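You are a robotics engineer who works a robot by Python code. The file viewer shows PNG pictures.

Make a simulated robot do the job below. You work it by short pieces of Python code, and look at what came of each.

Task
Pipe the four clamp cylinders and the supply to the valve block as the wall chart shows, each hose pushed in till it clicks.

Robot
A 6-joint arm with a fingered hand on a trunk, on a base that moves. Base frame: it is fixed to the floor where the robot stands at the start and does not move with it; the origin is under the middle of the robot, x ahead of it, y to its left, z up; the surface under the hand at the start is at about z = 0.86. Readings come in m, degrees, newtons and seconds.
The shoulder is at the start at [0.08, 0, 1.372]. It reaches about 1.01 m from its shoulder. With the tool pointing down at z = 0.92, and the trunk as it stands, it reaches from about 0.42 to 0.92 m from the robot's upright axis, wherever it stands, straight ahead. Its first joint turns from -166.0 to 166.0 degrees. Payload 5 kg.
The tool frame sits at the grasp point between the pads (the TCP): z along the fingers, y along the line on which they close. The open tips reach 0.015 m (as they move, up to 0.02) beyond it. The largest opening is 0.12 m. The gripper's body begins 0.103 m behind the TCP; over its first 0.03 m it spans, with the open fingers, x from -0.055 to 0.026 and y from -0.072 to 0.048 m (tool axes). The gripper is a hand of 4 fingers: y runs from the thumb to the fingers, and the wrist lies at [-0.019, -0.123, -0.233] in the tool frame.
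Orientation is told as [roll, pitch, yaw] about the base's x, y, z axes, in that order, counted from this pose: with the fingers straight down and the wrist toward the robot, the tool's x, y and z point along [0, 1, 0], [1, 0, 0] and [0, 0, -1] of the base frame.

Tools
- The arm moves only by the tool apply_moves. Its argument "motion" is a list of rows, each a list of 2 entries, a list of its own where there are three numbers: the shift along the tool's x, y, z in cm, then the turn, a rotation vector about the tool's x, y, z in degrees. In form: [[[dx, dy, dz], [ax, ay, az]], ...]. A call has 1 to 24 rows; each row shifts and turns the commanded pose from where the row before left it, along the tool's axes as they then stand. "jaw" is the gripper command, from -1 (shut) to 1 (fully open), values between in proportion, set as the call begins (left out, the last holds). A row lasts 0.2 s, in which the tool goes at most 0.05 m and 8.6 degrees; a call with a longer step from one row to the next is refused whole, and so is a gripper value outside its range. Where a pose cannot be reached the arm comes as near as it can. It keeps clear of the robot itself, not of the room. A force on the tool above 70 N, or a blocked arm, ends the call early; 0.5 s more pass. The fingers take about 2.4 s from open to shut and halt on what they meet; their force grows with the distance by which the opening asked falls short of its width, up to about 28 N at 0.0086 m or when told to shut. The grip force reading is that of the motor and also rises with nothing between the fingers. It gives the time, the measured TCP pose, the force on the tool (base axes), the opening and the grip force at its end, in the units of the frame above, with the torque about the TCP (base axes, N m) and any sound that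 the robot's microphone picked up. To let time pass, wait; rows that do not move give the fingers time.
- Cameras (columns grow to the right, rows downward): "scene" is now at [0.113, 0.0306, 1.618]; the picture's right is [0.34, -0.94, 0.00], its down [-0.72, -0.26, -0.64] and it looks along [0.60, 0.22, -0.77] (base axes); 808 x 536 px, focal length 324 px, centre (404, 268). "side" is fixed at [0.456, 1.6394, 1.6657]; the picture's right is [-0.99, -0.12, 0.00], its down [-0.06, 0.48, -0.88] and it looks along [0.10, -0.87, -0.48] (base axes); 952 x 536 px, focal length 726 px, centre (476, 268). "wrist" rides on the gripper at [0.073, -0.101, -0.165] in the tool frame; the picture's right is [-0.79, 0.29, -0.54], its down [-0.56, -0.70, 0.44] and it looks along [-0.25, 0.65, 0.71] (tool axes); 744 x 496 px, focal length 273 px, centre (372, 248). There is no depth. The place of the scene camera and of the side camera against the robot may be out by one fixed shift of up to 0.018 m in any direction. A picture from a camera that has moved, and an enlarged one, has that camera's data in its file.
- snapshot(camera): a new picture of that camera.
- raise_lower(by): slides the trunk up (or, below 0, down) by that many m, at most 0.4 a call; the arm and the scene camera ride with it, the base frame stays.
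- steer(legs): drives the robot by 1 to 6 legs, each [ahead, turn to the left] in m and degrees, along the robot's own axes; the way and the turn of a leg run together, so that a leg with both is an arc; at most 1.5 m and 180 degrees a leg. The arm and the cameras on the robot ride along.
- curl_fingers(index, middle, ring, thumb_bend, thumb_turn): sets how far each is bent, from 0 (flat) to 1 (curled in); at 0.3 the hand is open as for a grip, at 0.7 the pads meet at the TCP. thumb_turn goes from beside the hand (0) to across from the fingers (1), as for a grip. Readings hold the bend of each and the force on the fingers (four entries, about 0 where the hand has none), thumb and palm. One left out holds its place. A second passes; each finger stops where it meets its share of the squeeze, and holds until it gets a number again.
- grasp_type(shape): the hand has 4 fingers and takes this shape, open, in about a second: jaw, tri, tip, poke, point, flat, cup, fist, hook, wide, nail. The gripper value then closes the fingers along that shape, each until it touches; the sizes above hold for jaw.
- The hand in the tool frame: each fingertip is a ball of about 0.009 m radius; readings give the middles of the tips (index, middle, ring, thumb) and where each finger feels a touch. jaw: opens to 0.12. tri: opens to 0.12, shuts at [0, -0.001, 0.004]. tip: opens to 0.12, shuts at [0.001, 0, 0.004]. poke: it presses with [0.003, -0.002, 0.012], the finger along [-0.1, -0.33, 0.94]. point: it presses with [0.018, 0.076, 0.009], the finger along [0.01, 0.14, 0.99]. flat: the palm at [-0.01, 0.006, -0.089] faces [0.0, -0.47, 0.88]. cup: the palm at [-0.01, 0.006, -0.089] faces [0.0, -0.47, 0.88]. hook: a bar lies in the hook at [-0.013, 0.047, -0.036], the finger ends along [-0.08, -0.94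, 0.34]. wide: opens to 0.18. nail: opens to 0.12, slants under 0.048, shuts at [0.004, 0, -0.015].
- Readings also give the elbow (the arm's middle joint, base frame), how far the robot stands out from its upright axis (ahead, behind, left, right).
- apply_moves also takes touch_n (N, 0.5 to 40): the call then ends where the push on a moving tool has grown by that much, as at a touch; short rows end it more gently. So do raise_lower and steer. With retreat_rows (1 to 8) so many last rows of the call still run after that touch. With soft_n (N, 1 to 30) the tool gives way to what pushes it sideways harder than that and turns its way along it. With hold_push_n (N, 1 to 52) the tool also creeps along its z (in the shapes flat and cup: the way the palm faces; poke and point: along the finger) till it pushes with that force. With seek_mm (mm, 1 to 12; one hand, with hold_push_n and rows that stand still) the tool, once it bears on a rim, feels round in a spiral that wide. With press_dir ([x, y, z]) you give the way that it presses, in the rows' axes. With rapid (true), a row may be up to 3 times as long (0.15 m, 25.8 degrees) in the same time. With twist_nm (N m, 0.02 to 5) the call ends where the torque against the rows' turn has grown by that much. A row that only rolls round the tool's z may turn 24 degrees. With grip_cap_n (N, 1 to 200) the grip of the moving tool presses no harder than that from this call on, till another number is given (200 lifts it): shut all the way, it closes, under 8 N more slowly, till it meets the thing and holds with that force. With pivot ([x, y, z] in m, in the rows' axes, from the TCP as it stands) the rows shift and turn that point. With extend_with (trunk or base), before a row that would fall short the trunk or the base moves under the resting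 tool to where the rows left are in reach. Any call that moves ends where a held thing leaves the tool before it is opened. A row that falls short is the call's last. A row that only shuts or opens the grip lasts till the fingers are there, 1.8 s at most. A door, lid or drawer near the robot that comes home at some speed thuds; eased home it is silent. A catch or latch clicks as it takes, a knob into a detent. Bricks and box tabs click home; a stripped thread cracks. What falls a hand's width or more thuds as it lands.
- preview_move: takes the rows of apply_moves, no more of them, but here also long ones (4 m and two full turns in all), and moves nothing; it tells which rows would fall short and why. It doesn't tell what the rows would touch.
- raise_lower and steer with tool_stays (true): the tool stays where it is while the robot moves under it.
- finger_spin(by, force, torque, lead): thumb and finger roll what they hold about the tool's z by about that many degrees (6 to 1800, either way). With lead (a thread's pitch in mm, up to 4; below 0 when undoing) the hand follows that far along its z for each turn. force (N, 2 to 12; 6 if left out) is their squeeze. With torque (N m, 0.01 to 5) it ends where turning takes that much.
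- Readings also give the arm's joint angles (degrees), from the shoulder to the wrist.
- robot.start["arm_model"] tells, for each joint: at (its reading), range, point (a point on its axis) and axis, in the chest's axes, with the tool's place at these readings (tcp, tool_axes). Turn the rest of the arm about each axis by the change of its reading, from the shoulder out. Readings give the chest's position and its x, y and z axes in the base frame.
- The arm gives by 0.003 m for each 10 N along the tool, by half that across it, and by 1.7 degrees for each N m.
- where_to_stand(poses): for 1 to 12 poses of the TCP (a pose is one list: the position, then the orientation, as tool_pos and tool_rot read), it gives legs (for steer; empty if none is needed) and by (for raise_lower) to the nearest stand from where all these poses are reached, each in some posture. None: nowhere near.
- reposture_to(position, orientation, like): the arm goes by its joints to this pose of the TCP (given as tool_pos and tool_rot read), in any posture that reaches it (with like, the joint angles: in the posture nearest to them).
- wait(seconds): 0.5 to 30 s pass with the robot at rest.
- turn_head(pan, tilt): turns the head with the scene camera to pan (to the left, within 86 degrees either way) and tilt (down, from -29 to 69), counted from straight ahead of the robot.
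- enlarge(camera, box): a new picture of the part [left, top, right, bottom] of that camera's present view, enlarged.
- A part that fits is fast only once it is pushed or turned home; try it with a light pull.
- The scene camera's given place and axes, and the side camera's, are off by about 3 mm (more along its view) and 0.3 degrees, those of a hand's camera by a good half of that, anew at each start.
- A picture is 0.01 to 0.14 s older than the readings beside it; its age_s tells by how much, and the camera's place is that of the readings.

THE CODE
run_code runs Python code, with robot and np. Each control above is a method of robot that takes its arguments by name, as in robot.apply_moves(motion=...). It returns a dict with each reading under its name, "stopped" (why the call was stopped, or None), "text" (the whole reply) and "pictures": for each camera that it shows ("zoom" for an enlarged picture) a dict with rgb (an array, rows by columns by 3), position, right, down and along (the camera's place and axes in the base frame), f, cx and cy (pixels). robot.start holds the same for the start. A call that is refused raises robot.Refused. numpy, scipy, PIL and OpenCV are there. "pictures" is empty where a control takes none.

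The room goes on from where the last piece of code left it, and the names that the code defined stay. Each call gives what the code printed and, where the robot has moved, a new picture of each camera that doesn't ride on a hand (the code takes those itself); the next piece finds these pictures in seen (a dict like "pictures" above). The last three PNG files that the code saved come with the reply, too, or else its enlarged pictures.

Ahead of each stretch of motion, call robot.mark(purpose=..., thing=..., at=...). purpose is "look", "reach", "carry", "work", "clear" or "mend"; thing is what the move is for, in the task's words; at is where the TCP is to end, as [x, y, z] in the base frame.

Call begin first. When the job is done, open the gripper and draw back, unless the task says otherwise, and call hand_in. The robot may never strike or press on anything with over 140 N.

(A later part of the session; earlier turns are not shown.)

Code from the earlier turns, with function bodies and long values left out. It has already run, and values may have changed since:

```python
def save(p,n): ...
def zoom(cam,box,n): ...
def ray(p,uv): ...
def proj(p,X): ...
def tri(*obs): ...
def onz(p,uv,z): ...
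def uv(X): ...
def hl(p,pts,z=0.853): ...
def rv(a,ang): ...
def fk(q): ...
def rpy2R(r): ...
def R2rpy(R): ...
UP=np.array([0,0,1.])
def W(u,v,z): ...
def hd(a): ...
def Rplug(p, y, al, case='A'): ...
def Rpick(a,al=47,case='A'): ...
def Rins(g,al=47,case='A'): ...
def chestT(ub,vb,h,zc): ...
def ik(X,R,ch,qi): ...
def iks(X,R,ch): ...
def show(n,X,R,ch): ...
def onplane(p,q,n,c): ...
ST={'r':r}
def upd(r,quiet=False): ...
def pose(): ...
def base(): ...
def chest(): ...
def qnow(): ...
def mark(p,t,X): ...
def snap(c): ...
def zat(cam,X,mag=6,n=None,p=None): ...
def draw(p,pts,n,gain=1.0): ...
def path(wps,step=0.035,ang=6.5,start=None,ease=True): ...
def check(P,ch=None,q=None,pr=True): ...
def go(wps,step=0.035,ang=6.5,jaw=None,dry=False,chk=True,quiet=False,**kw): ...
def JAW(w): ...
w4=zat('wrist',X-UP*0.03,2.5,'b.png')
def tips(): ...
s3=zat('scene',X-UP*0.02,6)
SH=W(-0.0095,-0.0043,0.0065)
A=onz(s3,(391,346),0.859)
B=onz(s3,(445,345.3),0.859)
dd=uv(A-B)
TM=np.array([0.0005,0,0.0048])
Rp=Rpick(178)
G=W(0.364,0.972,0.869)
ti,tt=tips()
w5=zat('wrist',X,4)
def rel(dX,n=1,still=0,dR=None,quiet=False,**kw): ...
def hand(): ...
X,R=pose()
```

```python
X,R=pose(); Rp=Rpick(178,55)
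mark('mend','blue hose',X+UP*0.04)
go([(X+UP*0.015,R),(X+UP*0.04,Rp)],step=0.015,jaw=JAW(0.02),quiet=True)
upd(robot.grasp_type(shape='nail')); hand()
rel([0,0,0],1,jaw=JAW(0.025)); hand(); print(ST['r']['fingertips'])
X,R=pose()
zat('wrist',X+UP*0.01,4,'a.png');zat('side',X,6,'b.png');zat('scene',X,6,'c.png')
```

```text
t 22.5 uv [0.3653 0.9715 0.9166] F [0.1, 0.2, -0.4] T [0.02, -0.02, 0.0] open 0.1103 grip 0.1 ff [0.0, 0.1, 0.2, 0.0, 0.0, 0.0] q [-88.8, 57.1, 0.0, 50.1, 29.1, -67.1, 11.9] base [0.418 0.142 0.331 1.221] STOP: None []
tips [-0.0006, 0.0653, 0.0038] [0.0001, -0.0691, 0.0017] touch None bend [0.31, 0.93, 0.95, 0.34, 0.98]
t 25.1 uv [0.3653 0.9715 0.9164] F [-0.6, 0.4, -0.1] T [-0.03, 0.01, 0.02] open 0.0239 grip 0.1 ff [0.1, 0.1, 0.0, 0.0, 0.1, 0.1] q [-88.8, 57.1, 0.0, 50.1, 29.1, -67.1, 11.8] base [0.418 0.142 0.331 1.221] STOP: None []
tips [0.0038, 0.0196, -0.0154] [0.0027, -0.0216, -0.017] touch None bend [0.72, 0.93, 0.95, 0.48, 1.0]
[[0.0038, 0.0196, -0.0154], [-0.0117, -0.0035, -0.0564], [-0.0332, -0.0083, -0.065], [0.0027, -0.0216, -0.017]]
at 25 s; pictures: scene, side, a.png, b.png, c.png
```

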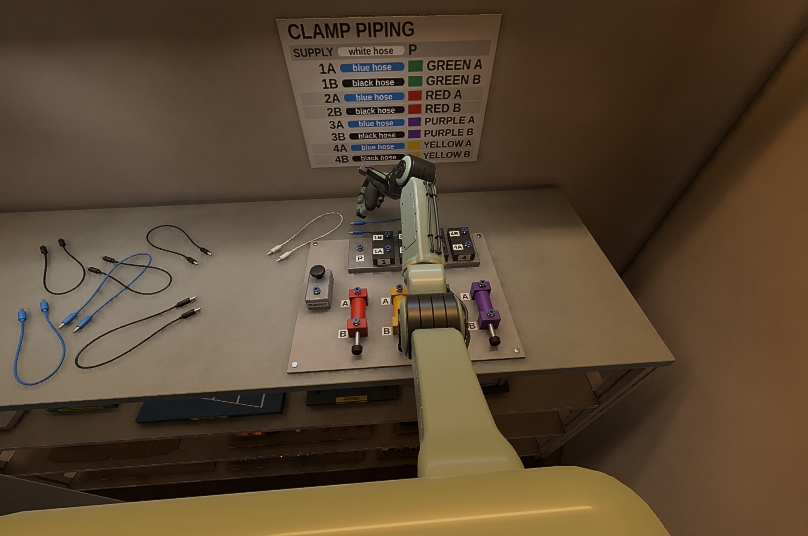

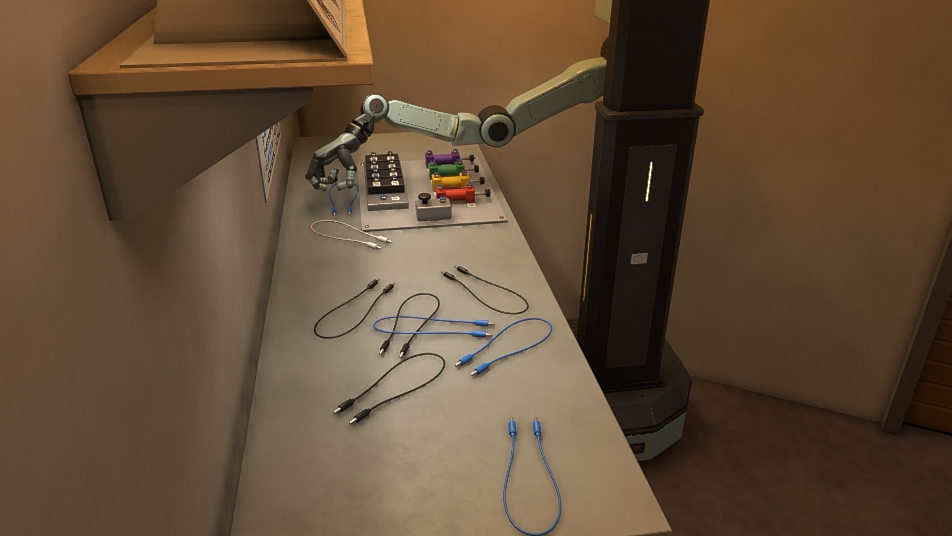

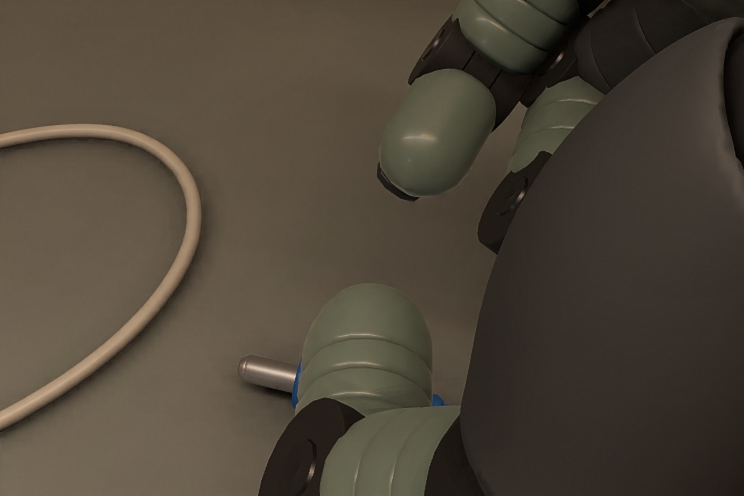

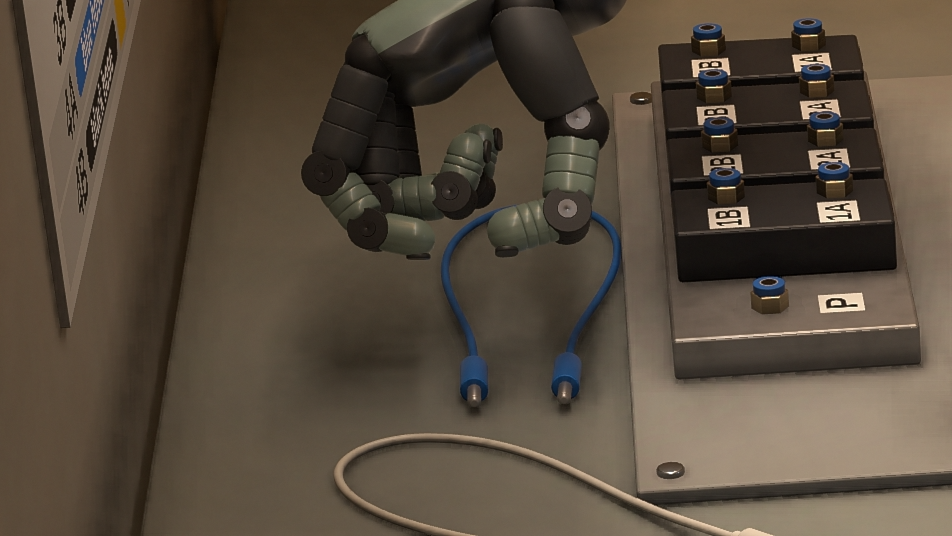

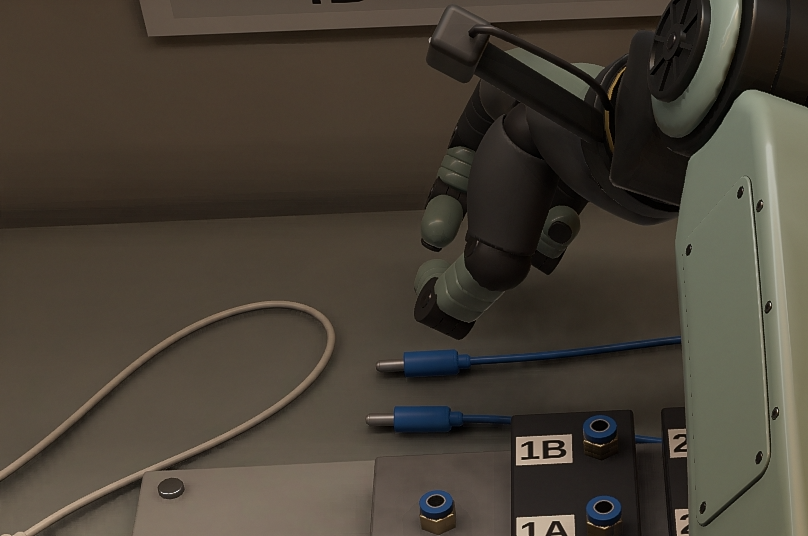

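```python
s4=zat('scene',X,6); w6=zat('wrist',X+UP*0.01,4)
ZS=0.8665
A=onz(s4,(404,364),ZS-SH[2])+SH;B=onz(s4,(458,361.5),ZS-SH[2])+SH; print(uv(A),uv(B))
print('wrist tip',uv(onz(w6,(240,368),ZS)),uv(onz(w6,(297,379),ZS)))
TM=np.array([0.003,-0.001,-0.016])
G=W(0.3475+0.0185,0.9725,0.8728); Rp=Rpick(179,55)
mark('mend','blue hose',G-Rp@TM)
go([(G-Rp@TM+UP*0.008,Rp)],step=0.015)
go([(G-Rp@TM-UP*0.006,Rp)],step=0.002,touch_n=3.0,chk=False); hand()
ti,tt=tips(); print(uv(ti),uv(tt))
X,R=pose()
zat('wrist',X+UP*0.01,4,'a.png');zat('side',X,6,'b.png');zat('scene',X,6,'c.png')
```

```text
[0.3494 0.9666 0.8665] [0.3756 0.9667 0.8665]
wrist tip [0.3335 0.9707 0.8665] [0.3466 0.9713 0.8665]
rows 6 maxerr 0.0000 maxstep [0. 0. 2. 1. 2. 1.] qmin [-89.  57.  42.  29. -67.   6.] qmax [-89.  57.  50.  32. -60.  12.] end [-89.  57.  42.  32. -60.   6.] elbow min z 1.03 end elbow [0.5  0.51 1.03]
t 26.8 uv [0.3583 0.9746 0.865 ] F [0.2, -0.2, -0.7] T [-0.01, 0.01, 0.01] open 0.0245 grip 0.2 ff [0.1, 0.0, 0.0, 0.1, 0.0, 0.1] q [-89.1, 57.2, 0.0, 41.5, 31.6, -60.3, 5.8] base [0.418 0.142 0.331 1.221] STOP: None []
t 28.3 uv [0.3605 0.9755 0.8638] F [0.1, 0.4, 1.8] T [-0.02, 0.05, 0.0] open 0.0243 grip 0.0 ff [0.0, 0.0, 0.0, 0.0, 1.1, 0.1] q [-89.1, 57.3, 0.0, 40.8, 31.8, -59.9, 5.4] base [0.418 0.142 0.331 1.221] STOP: stopped in row 5: the force on the tool changed by as much as was asked; the commanded pose now lies on the row's line, as far along as the tool got ["stopped in row 5: the force on the tool changed by as much as was asked; the commanded pose now lies on the row's line, as far along as the tool got"]
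tips [0.0039, 0.0222, -0.0152] [0.003, -0.0231, -0.0156] touch [None, None, None, [-0.0039, -0.0437, -0.0138]] bend [0.72, 0.93, 0.95, 0.48, 1.0]
[0.3662 0.9977 0.8785] [0.3667 0.9523 0.8784]
at 29 s; pictures: scene, side, a.png, b.png, c.png
```

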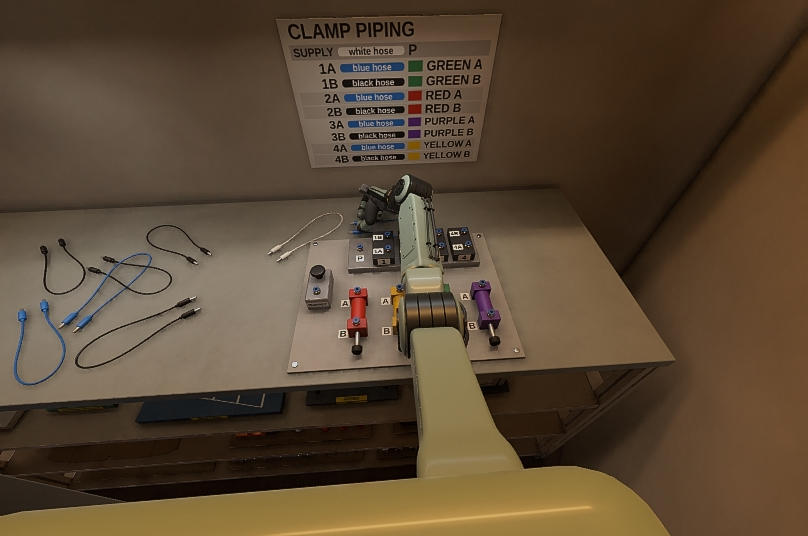

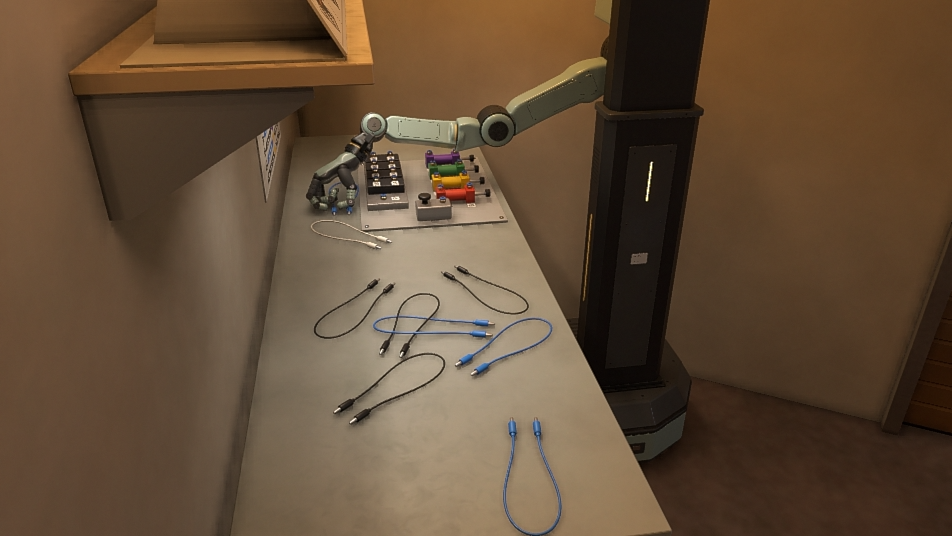

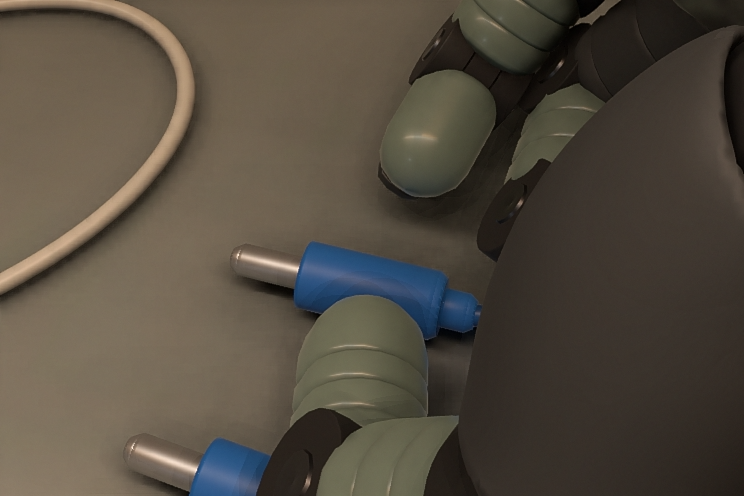

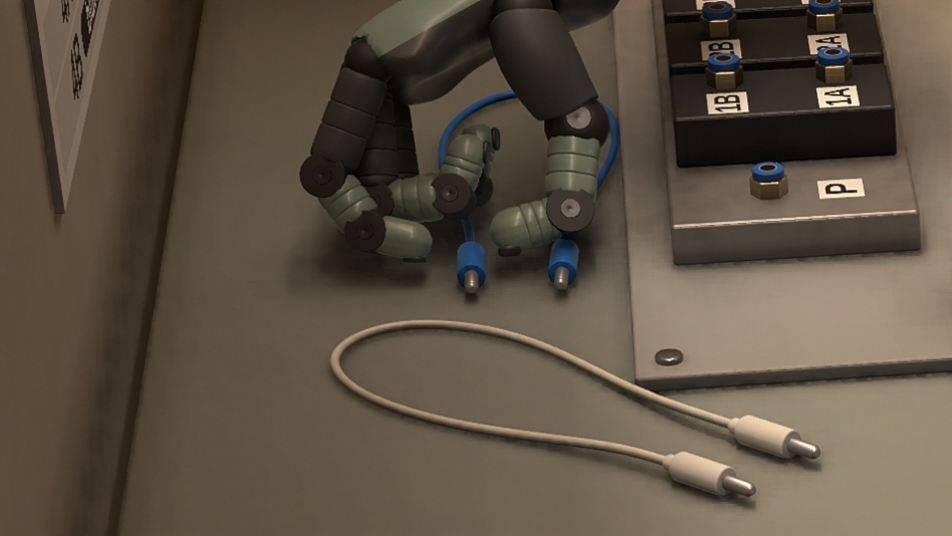

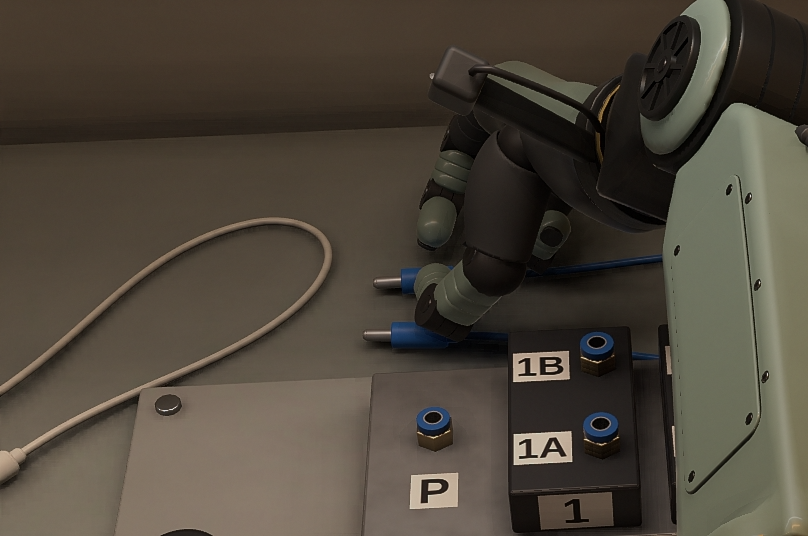

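```python
G=W(0.366,0.9718,0.8728); T=G-Rp@TM; dd=hd(179)
mark('mend','blue hose',T)
go([(T-dd*0.008+UP*0.008,Rp),(T-dd*0.021+UP*0.005,Rp)],step=0.008,chk=False)
go([(T-dd*0.021-UP*0.005,Rp)],step=0.002,touch_n=2.5,chk=False); hand()
ti,tt=tips(); print(uv(ti),uv(tt))
X,R=pose()
zat('wrist',X+UP*0.01,4,'a.png');zat('side',X,6,'b.png');zat('scene',X,6,'c.png')
```

```text
t 30.2 uv [0.3786 0.9721 0.8617] F [0.4, -0.1, -0.4] T [-0.04, -0.02, -0.01] open 0.0249 grip 0.2 ff [0.0, 0.0, 0.1, 0.0, 0.1, 0.0] q [-87.5, 55.7, 0.0, 43.7, 32.7, -61.1, 4.9] base [0.418 0.142 0.331 1.221] STOP: None []
t 31.9 uv [0.3797 0.9712 0.858 ] F [0.4, 0.1, 1.2] T [-0.03, -0.05, -0.03] open 0.0249 grip 0.1 ff [0.0, 0.0, 0.9, 0.0, 0.0, 0.1] q [-87.5, 56.2, 0.0, 42.3, 32.2, -60.8, 4.6] base [0.418 0.142 0.331 1.221] STOP: stopped in row 6: the force on the tool changed by as much as was asked; the commanded pose now lies on the row's line, as far along as the tool got ["stopped in row 6: the force on the tool changed by as much as was asked; the commanded pose now lies on the row's line, as far along as the tool got"]
tips [0.0039, 0.0222, -0.0152] [0.003, -0.0231, -0.0156] touch [None, None, [-0.0453, 0.0303, -0.0332], None] bend [0.72, 0.93, 0.95, 0.48, 1.0]
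[0.3856 0.9933 0.8726] [0.3856 0.948  0.8726]
at 32 s; pictures: scene, side, a.png, b.png, c.png
```

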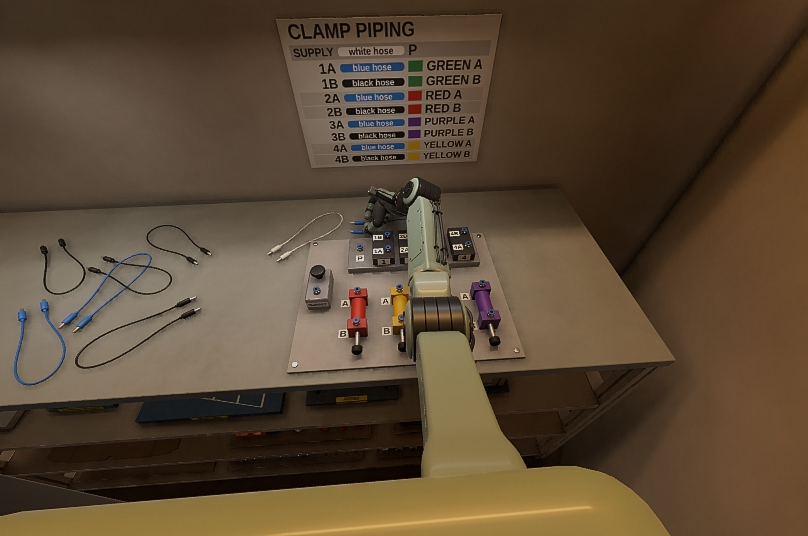

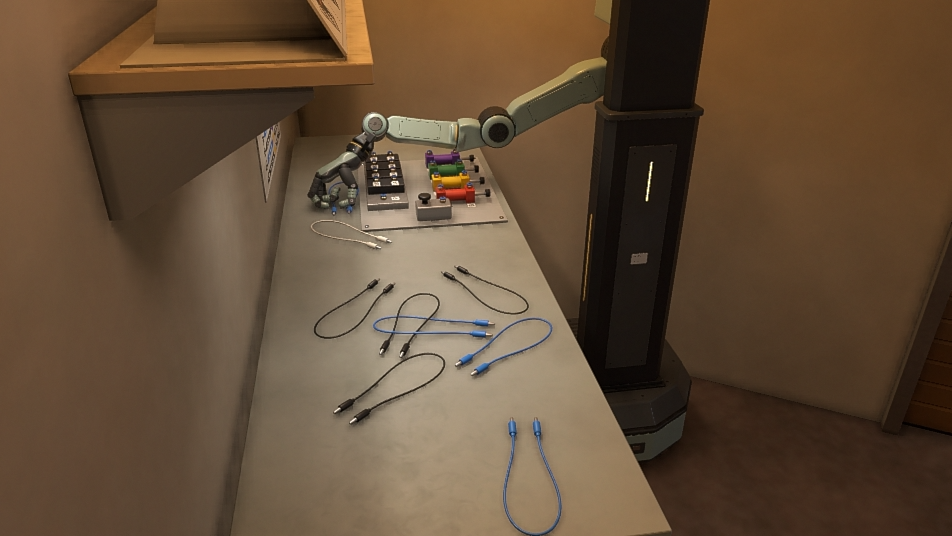

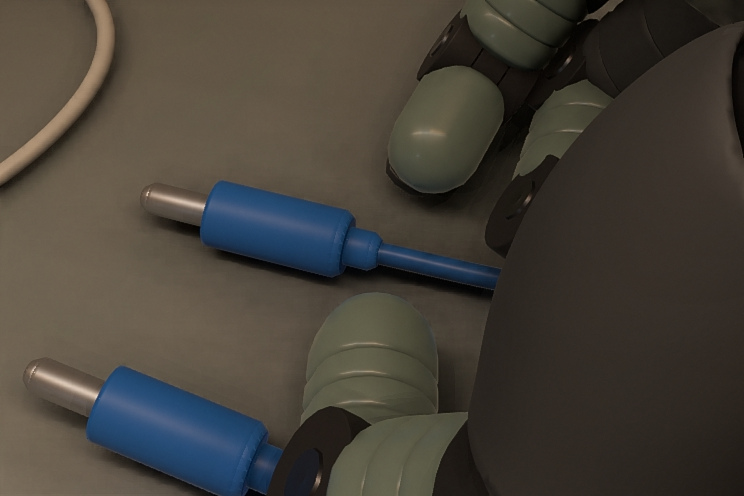

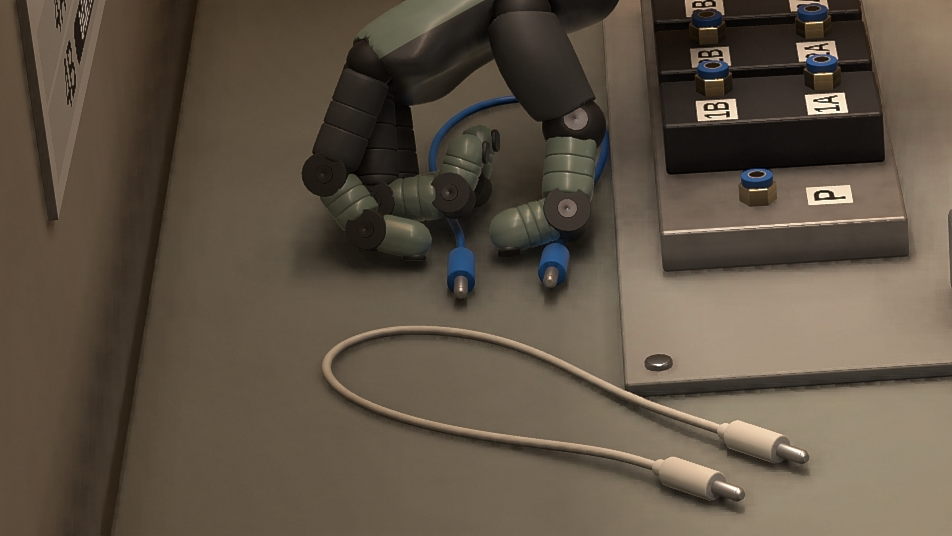

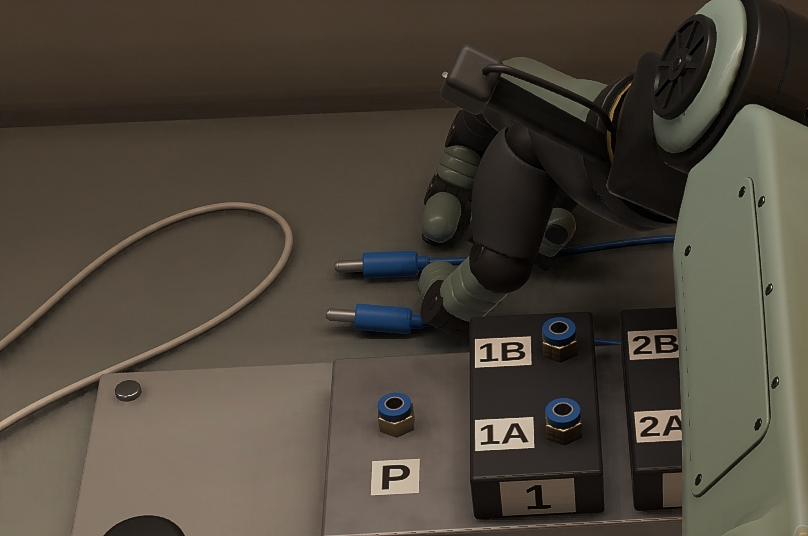

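```python
Rp=Rpick(179,57); T=W(0.366,0.9712,0.8728)-Rp@TM
mark('reach','blue hose',T)
go([(T,Rp)],step=0.007,chk=False); hand()
X,R=pose(); dn=(R.T@-UP).round(4).tolist()
rel([0,0,0],1,still=3,hold_push_n=3,press_dir=dn); hand(); print([uv(t) for t in tips()])
zat('wrist',X+UP*0.01,4,'a.png')
rel([0,0,0],1,jaw=-1.0,grip_cap_n=8,hold_push_n=3,press_dir=dn); hand(); print([uv(t) for t in tips()])
X,R=pose()
zat('wrist',X+UP*0.01,4,'b.png');zat('side',X,6,'c.png')
```

```text
t 33.1 uv [0.3603 0.9723 0.8578] F [-0.4, -1.0, 0.0] T [-0.02, 0.0, 0.01] open 0.0249 grip 0.1 ff [0.0, 0.1, 0.0, 0.1, 0.0, 0.0] q [-89.4, 56.3, 0.0, 42.5, 30.1, -60.1, 5.9] base [0.418 0.142 0.331 1.221] STOP: None []
tips [0.0039, 0.0222, -0.0152] [0.003, -0.0231, -0.0156] touch None bend [0.72, 0.93, 0.95, 0.48, 1.0]
t 34.2 uv [0.3607 0.973  0.8564] F [-0.5, -0.2, 2.3] T [-0.08, -0.05, -0.01] open 0.0249 grip 0.1 ff [0.0, 0.1, 1.6, 0.0, 0.4, 0.0] q [-89.4, 56.2, 0.0, 42.4, 30.1, -59.8, 5.7] base [0.418 0.142 0.331 1.221] STOP: None []
tips [0.0039, 0.0222, -0.0152] [0.0033, -0.0216, -0.0162] touch [None, None, [-0.0444, 0.0295, -0.0335], [-0.0025, -0.0249, -0.008]] bend [0.72, 0.93, 0.95, 0.48, 1.0]
[array([0.3661, 0.9951, 0.8714]), array([0.3666, 0.9512, 0.8716])]
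t 35.9 uv [0.361  0.9731 0.8565] F [0.4, -0.7, 3.2] T [-0.07, -0.01, 0.0] open 0.0036 grip 8.2 ff [6.1, 0.0, 0.3, 0.0, 6.1, 0.0] q [-89.4, 56.1, 0.0, 42.4, 30.1, -59.8, 5.7] base [0.418 0.142 0.331 1.221] STOP: None []
tips [0.005, 0.0087, -0.0141] [0.0023, -0.0148, -0.0162] touch [[0.0055, 0.0028, -0.0084], None, [-0.0442, 0.0261, -0.0335], [0.0048, -0.0083, -0.0094]] bend [0.75, 0.95, 0.97, 0.48, 1.0]
[array([0.3647, 0.9816, 0.8711]), array([0.3678, 0.9581, 0.8712])]
at 36 s; pictures: scene, side, a.png, b.png, c.png
```

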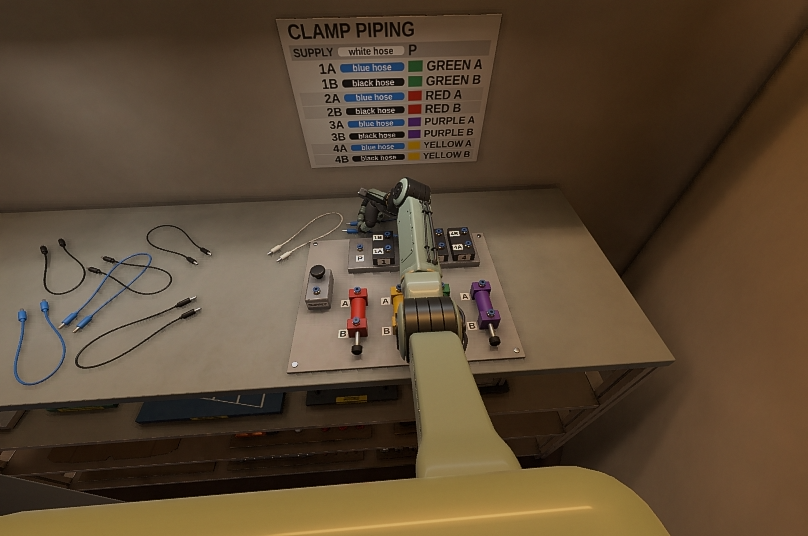

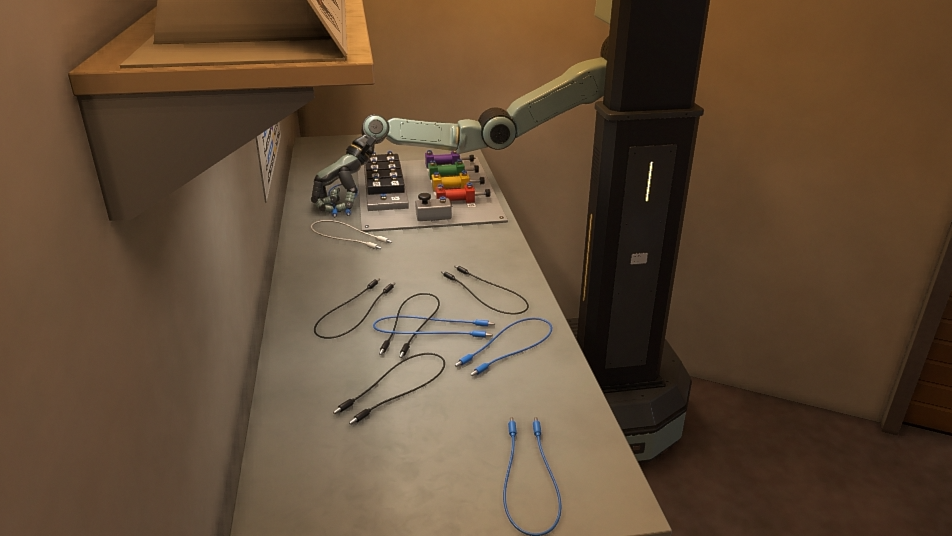

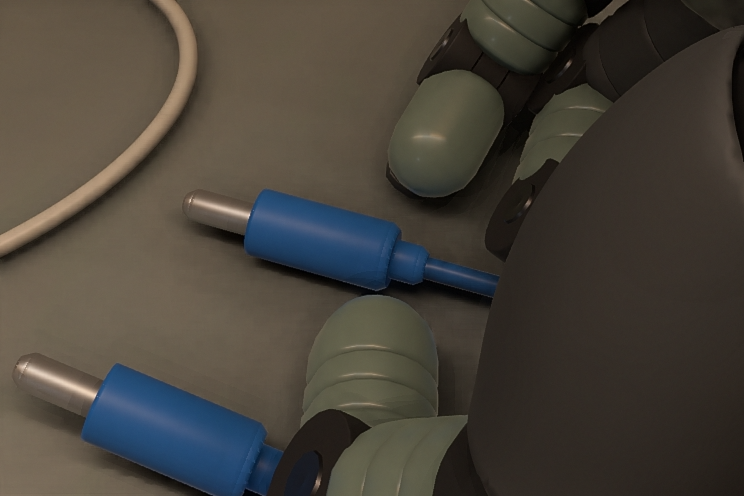

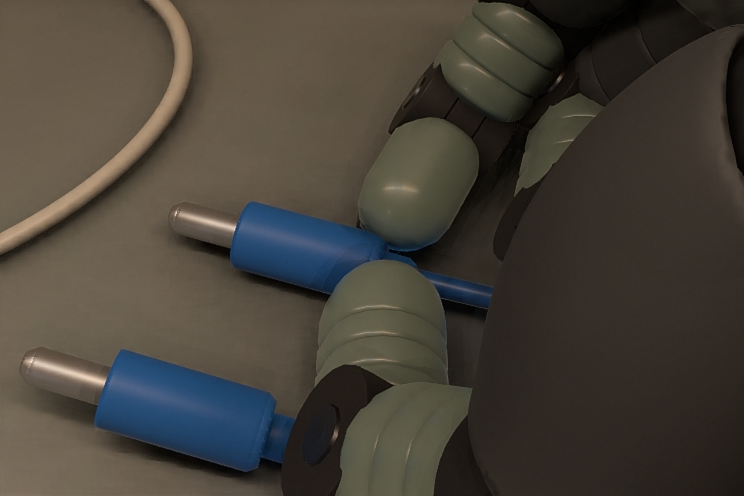

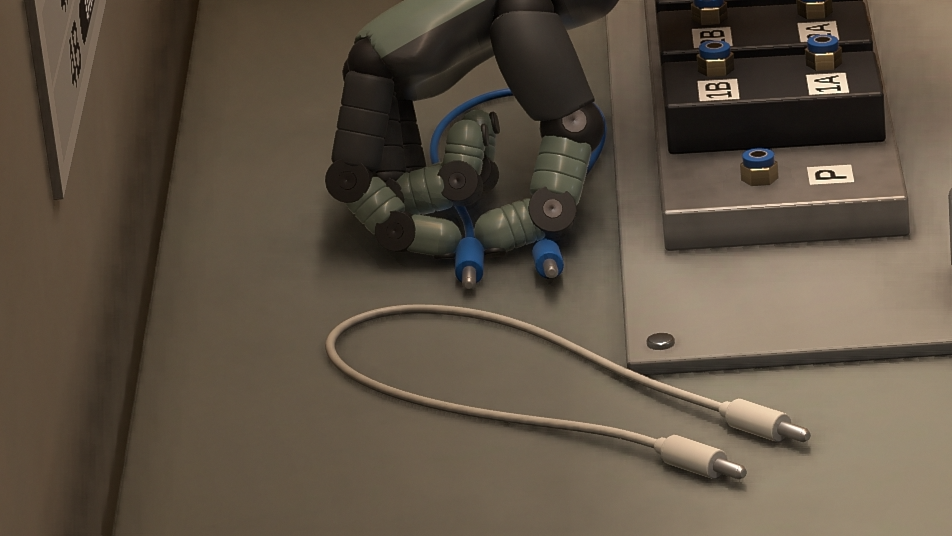

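```python
X,R=pose()
mark('mend','blue hose',X+UP*0.03)
rel([0,0,0],1,jaw=JAW(0.022),quiet=True)
go([(X+UP*0.016-R[:,2]*0.004,R),(X+UP*0.016-R[:,2]*0.02+W(-0.013,0.010,0),R)],step=0.009,jaw=JAW(0.05),chk=False); hand(); print([uv(t) for t in tips()])
X,R=pose()
w7=zat('wrist',X-UP*0.01,3,'a.png');s7=zat('scene',X,6,'b.png');d7=zat('side',X,6,'c.png')
```

```text
t 39.2 uv [0.3578 0.9816 0.8874] F [-0.9, -0.2, 1.5] T [0.02, -0.02, -0.01] open 0.0501 grip 0.0 ff [0.1, 0.0, 0.0, 0.0, 0.0, 0.0] q [-89.5, 60.0, 0.0, 40.0, 29.7, -61.7, 6.5] base [0.418 0.142 0.331 1.221] STOP: None []
tips [0.0022, 0.0341, -0.0137] [0.0016, -0.0343, -0.0149] touch None bend [0.62, 0.93, 0.95, 0.42, 1.0]
[array([0.3638, 1.0157, 0.8999]), array([0.3644, 0.9473, 0.9009])]
at 39 s; pictures: scene, side, a.png, b.png, c.png
```

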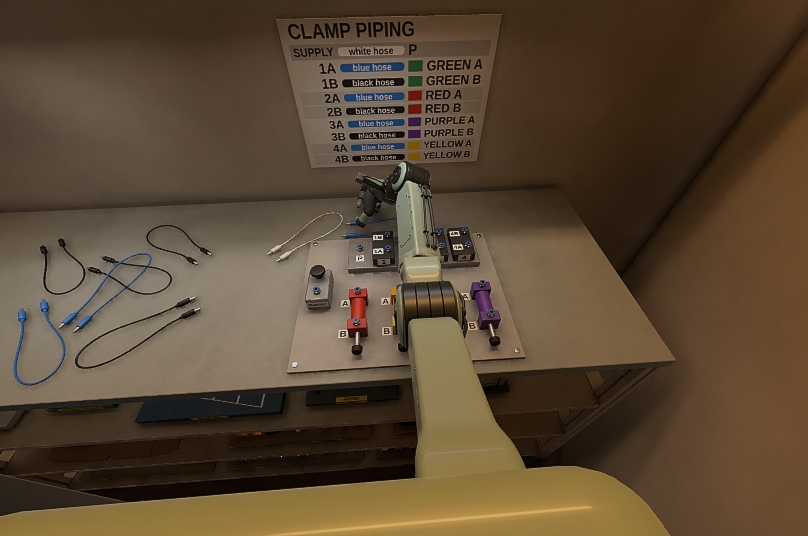

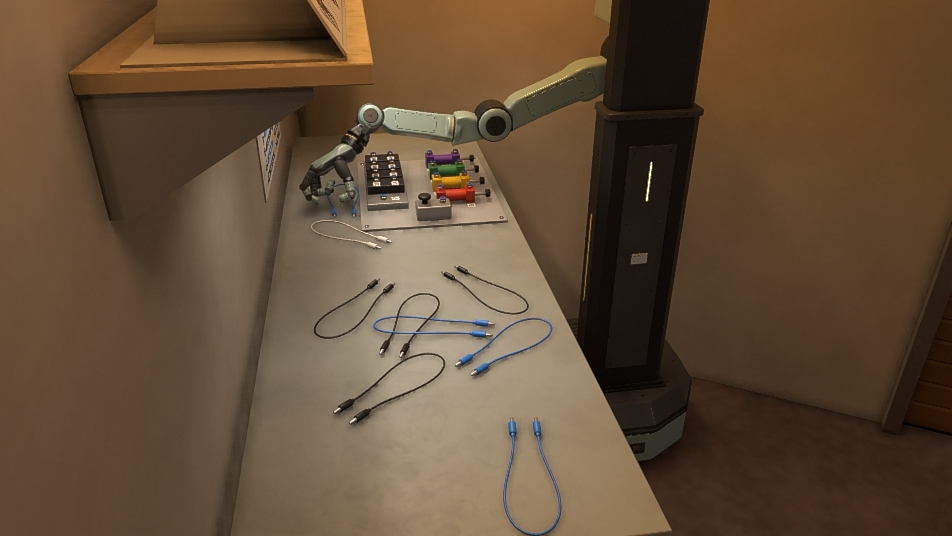

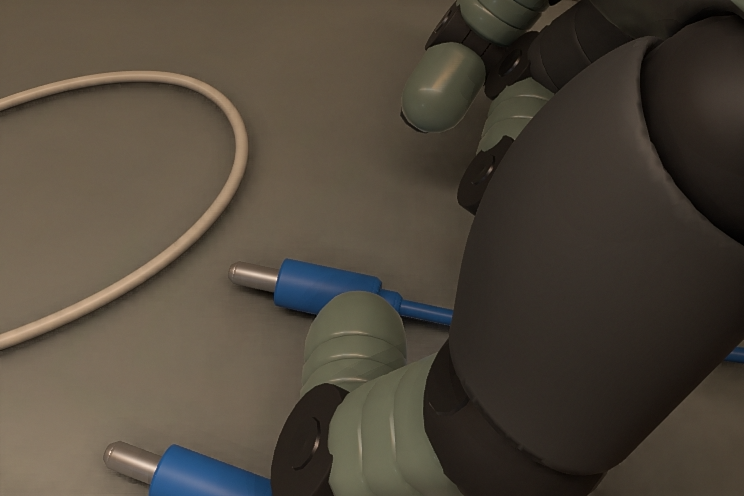

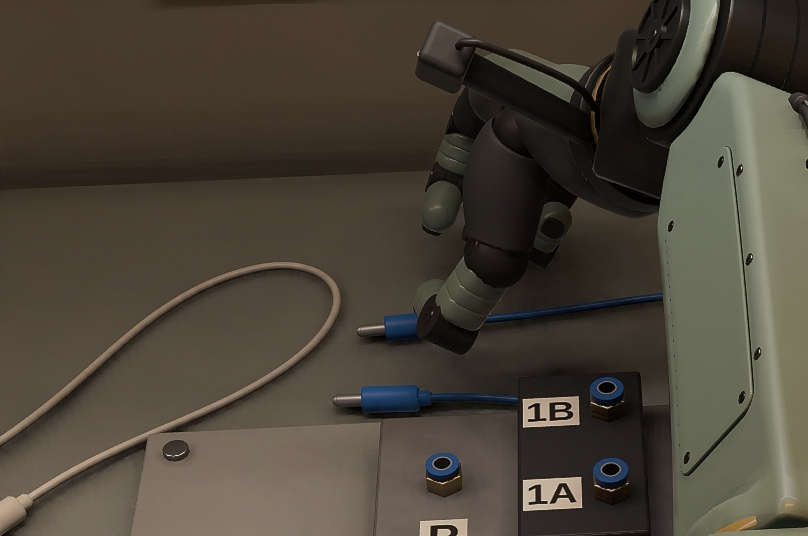

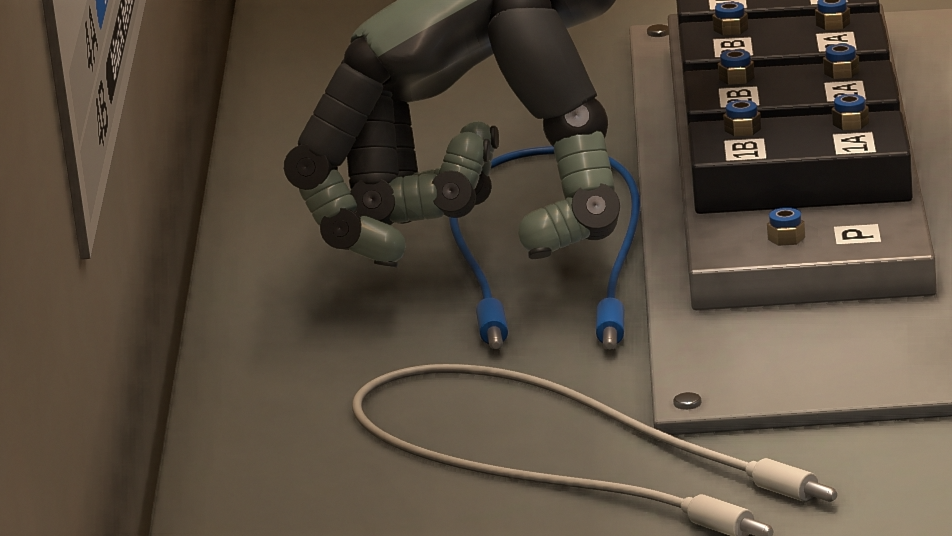

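```python
A=onz(w7,(280,283),ZS);T_=onz(w7,(231,272),ZS);B=onz(w7,(400,305),ZS); print(uv(A),uv(T_),uv(B)); dd=uv(T_-B); a=np.degrees(np.arctan2(dd[1],dd[0]))%360; print(a)
print('scene',uv(onz(s7,(386,329),ZS-SH[2])+SH),uv(onz(s7,(357,332),ZS-SH[2])+SH),'side',uv(onz(d7,(495,334),ZS-SH[2])+SH))
print('nb',uv(onz(w7,(160,468),ZS)))
Rp=Rpick(182,57); G=A-hd(a)*0.0165; G[2]=0.8722; T=G-Rp@TM
mark('reach','blue hose',T)
go([(T+UP*0.016,Rp)],step=0.008,jaw=JAW(0.024))
go([(T+UP*0.003,Rp)],step=0.006,chk=False,quiet=True)
X,R=pose(); dn=(R.T@-UP).round(4).tolist()
rel([0,0,0],1,still=3,hold_push_n=3,press_dir=dn); hand(); print([uv(t) for t in tips()])
X,R=pose()
zat('wrist',X+UP*0.01,4,'a.png');zat('side',X,6,'c.png')
```

```text
[0.3361 0.9709 0.8665] [0.3226 0.9701 0.8665] [0.3678 0.9742 0.8665]
185.1510327988474
scene [0.3378 0.9647 0.8665] [0.3239 0.9633 0.8665] side [0.3368 0.9719 0.8665]
nb [0.3268 0.9212 0.8665]
rows 5 maxerr 0.0000 maxstep [0. 0. 0. 0. 0. 1.] qmin [-90.  59.  39.  30. -61.   4.] qmax [-90.  60.  39.  31. -61.   6.] end [-90.  59.  39.  31. -61.   4.] elbow min z 1.05 end elbow [0.5  0.51 1.05]
t 40.6 uv [0.3469 0.9745 0.8716] F [-0.4, 0.3, 0.9] T [-0.01, -0.02, -0.02] open 0.0247 grip 0.0 ff [0.0, 0.0, 0.0, 0.0, 0.0, 0.0] q [-90.2, 58.7, 0.0, 40.0, 31.1, -61.0, 3.8] base [0.418 0.142 0.331 1.221] STOP: None []
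t 42.6 uv [0.3453 0.9743 0.8558] F [-0.2, -0.2, 1.6] T [-0.03, -0.01, -0.05] open 0.0245 grip 0.1 ff [0.0, 0.0, 0.5, 0.1, 0.0, 0.1] q [-90.2, 58.4, 0.0, 37.9, 31.8, -58.9, 2.4] base [0.418 0.142 0.331 1.221] STOP: None []
tips [0.0032, 0.0209, -0.0148] [0.0029, -0.022, -0.0152] touch [None, None, [-0.0442, 0.0294, -0.0327], None] bend [0.72, 0.93, 0.95, 0.48, 1.0]
[array([0.35  , 0.9953, 0.8701]), array([0.3518, 0.9524, 0.87  ])]
at 43 s; pictures: scene, side, a.png, c.png
```

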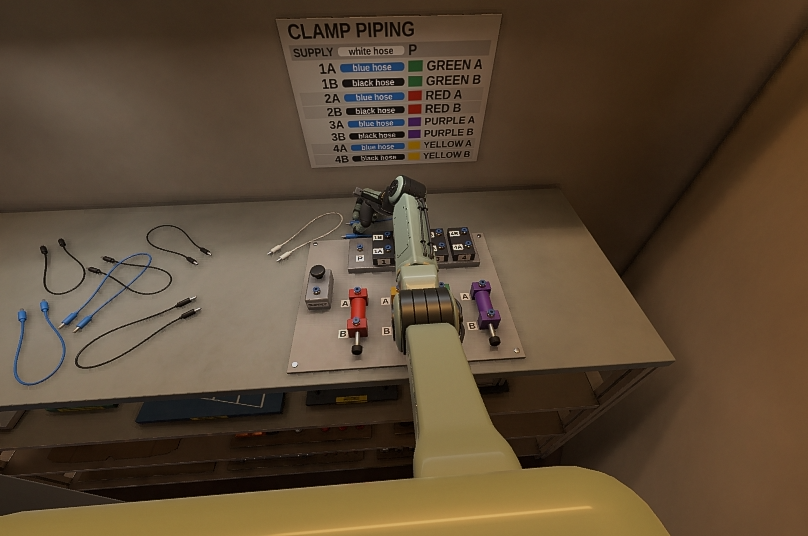

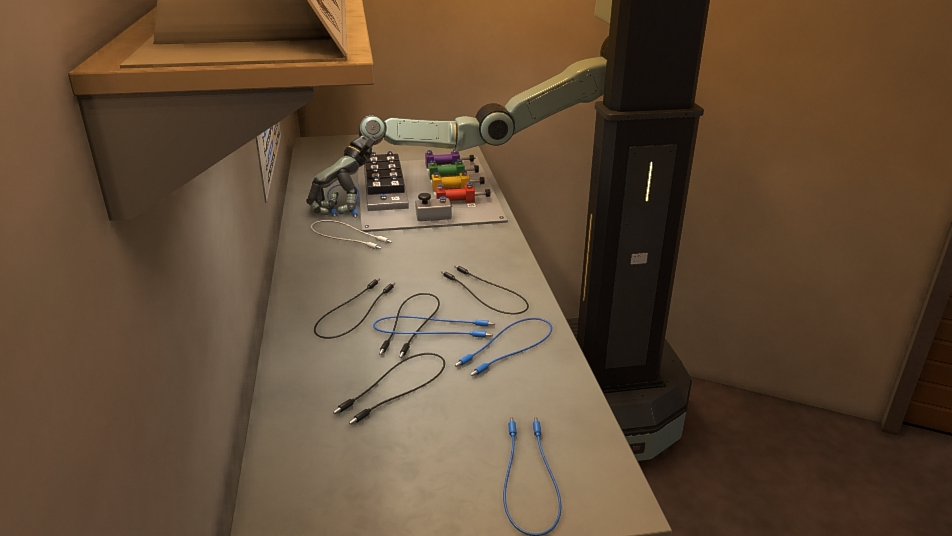

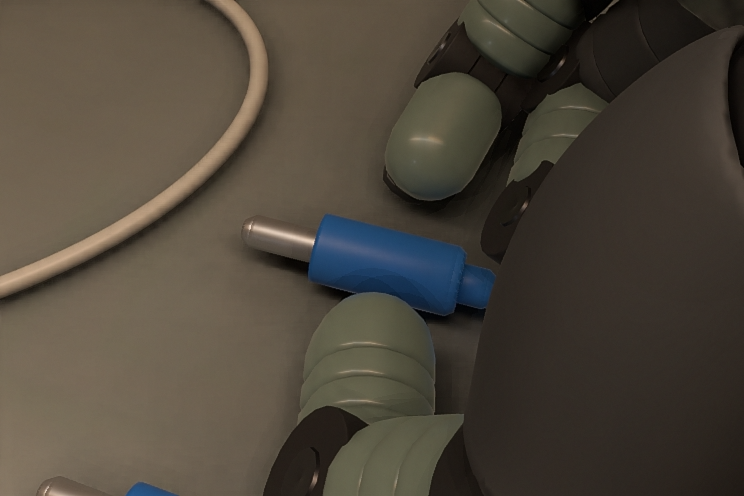

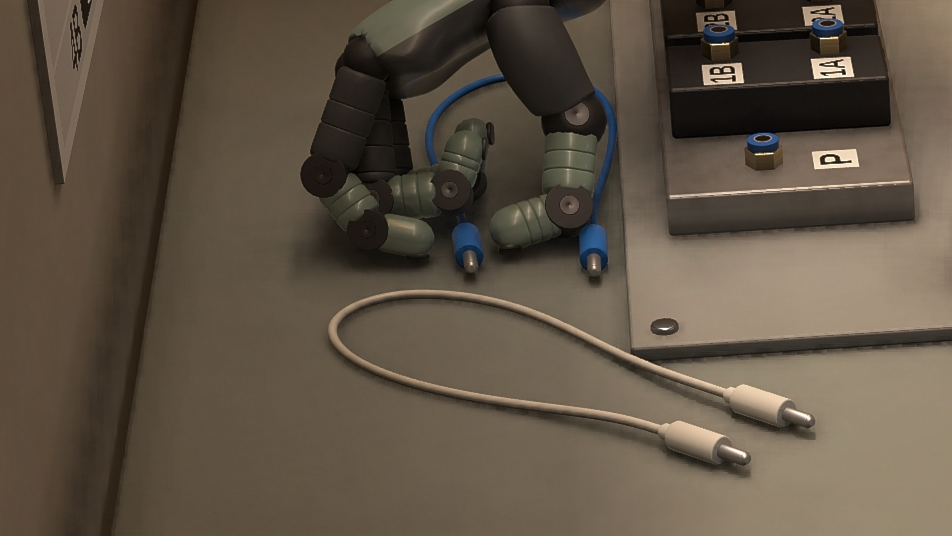

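```python
rel([0,0,0],1,jaw=-1.0,grip_cap_n=8,hold_push_n=3,press_dir=dn); hand(); print([uv(t) for t in tips()])
X,R=pose()
zat('wrist',X+UP*0.01,4,'a.png')
mark('carry','blue hose',X+UP*0.03)
rel(UP*0.03,4); hand()
X,R=pose()
zat('wrist',X+UP*0.01,4,'b.png');zat('side',X,6,'c.png')
```

```text
t 44.8 uv [0.3454 0.9739 0.8556] F [0.5, 0.1, 2.0] T [0.01, 0.04, 0.01] open 0.0038 grip 8.0 ff [8.7, 0.0, 0.1, 0.0, 8.4, 0.1] q [-90.2, 58.3, 0.0, 38.1, 31.8, -58.9, 2.4] base [0.418 0.142 0.331 1.221] STOP: None []
tips [0.0063, 0.0101, -0.014] [0.003, -0.0144, -0.0161] touch [[0.0037, 0.0032, -0.011], None, None, [0.0032, -0.0077, -0.0115]] bend [0.75, 0.99, 1.0, 0.48, 1.0]
[array([0.3474, 0.984 , 0.8708]), array([0.3521, 0.9596, 0.8706])]
t 46.1 uv [0.3477 0.9738 0.8835] F [0.2, 0.3, 0.1] T [-0.02, 0.01, 0.01] open 0.0043 grip 3.6 ff [4.1, 0.0, 0.0, 0.1, 4.2, 0.0] q [-90.0, 58.7, 0.0, 42.1, 30.6, -62.7, 4.9] base [0.418 0.142 0.331 1.221] STOP: None []
tips [0.0056, 0.0104, -0.0144] [0.003, -0.0144, -0.0161] touch [[0.0027, 0.0035, -0.0123], None, None, [0.0017, -0.0065, -0.0139]] bend [0.75, 0.99, 1.0, 0.48, 1.0]
at 46 s; pictures: scene, side, a.png, b.png, c.png
```

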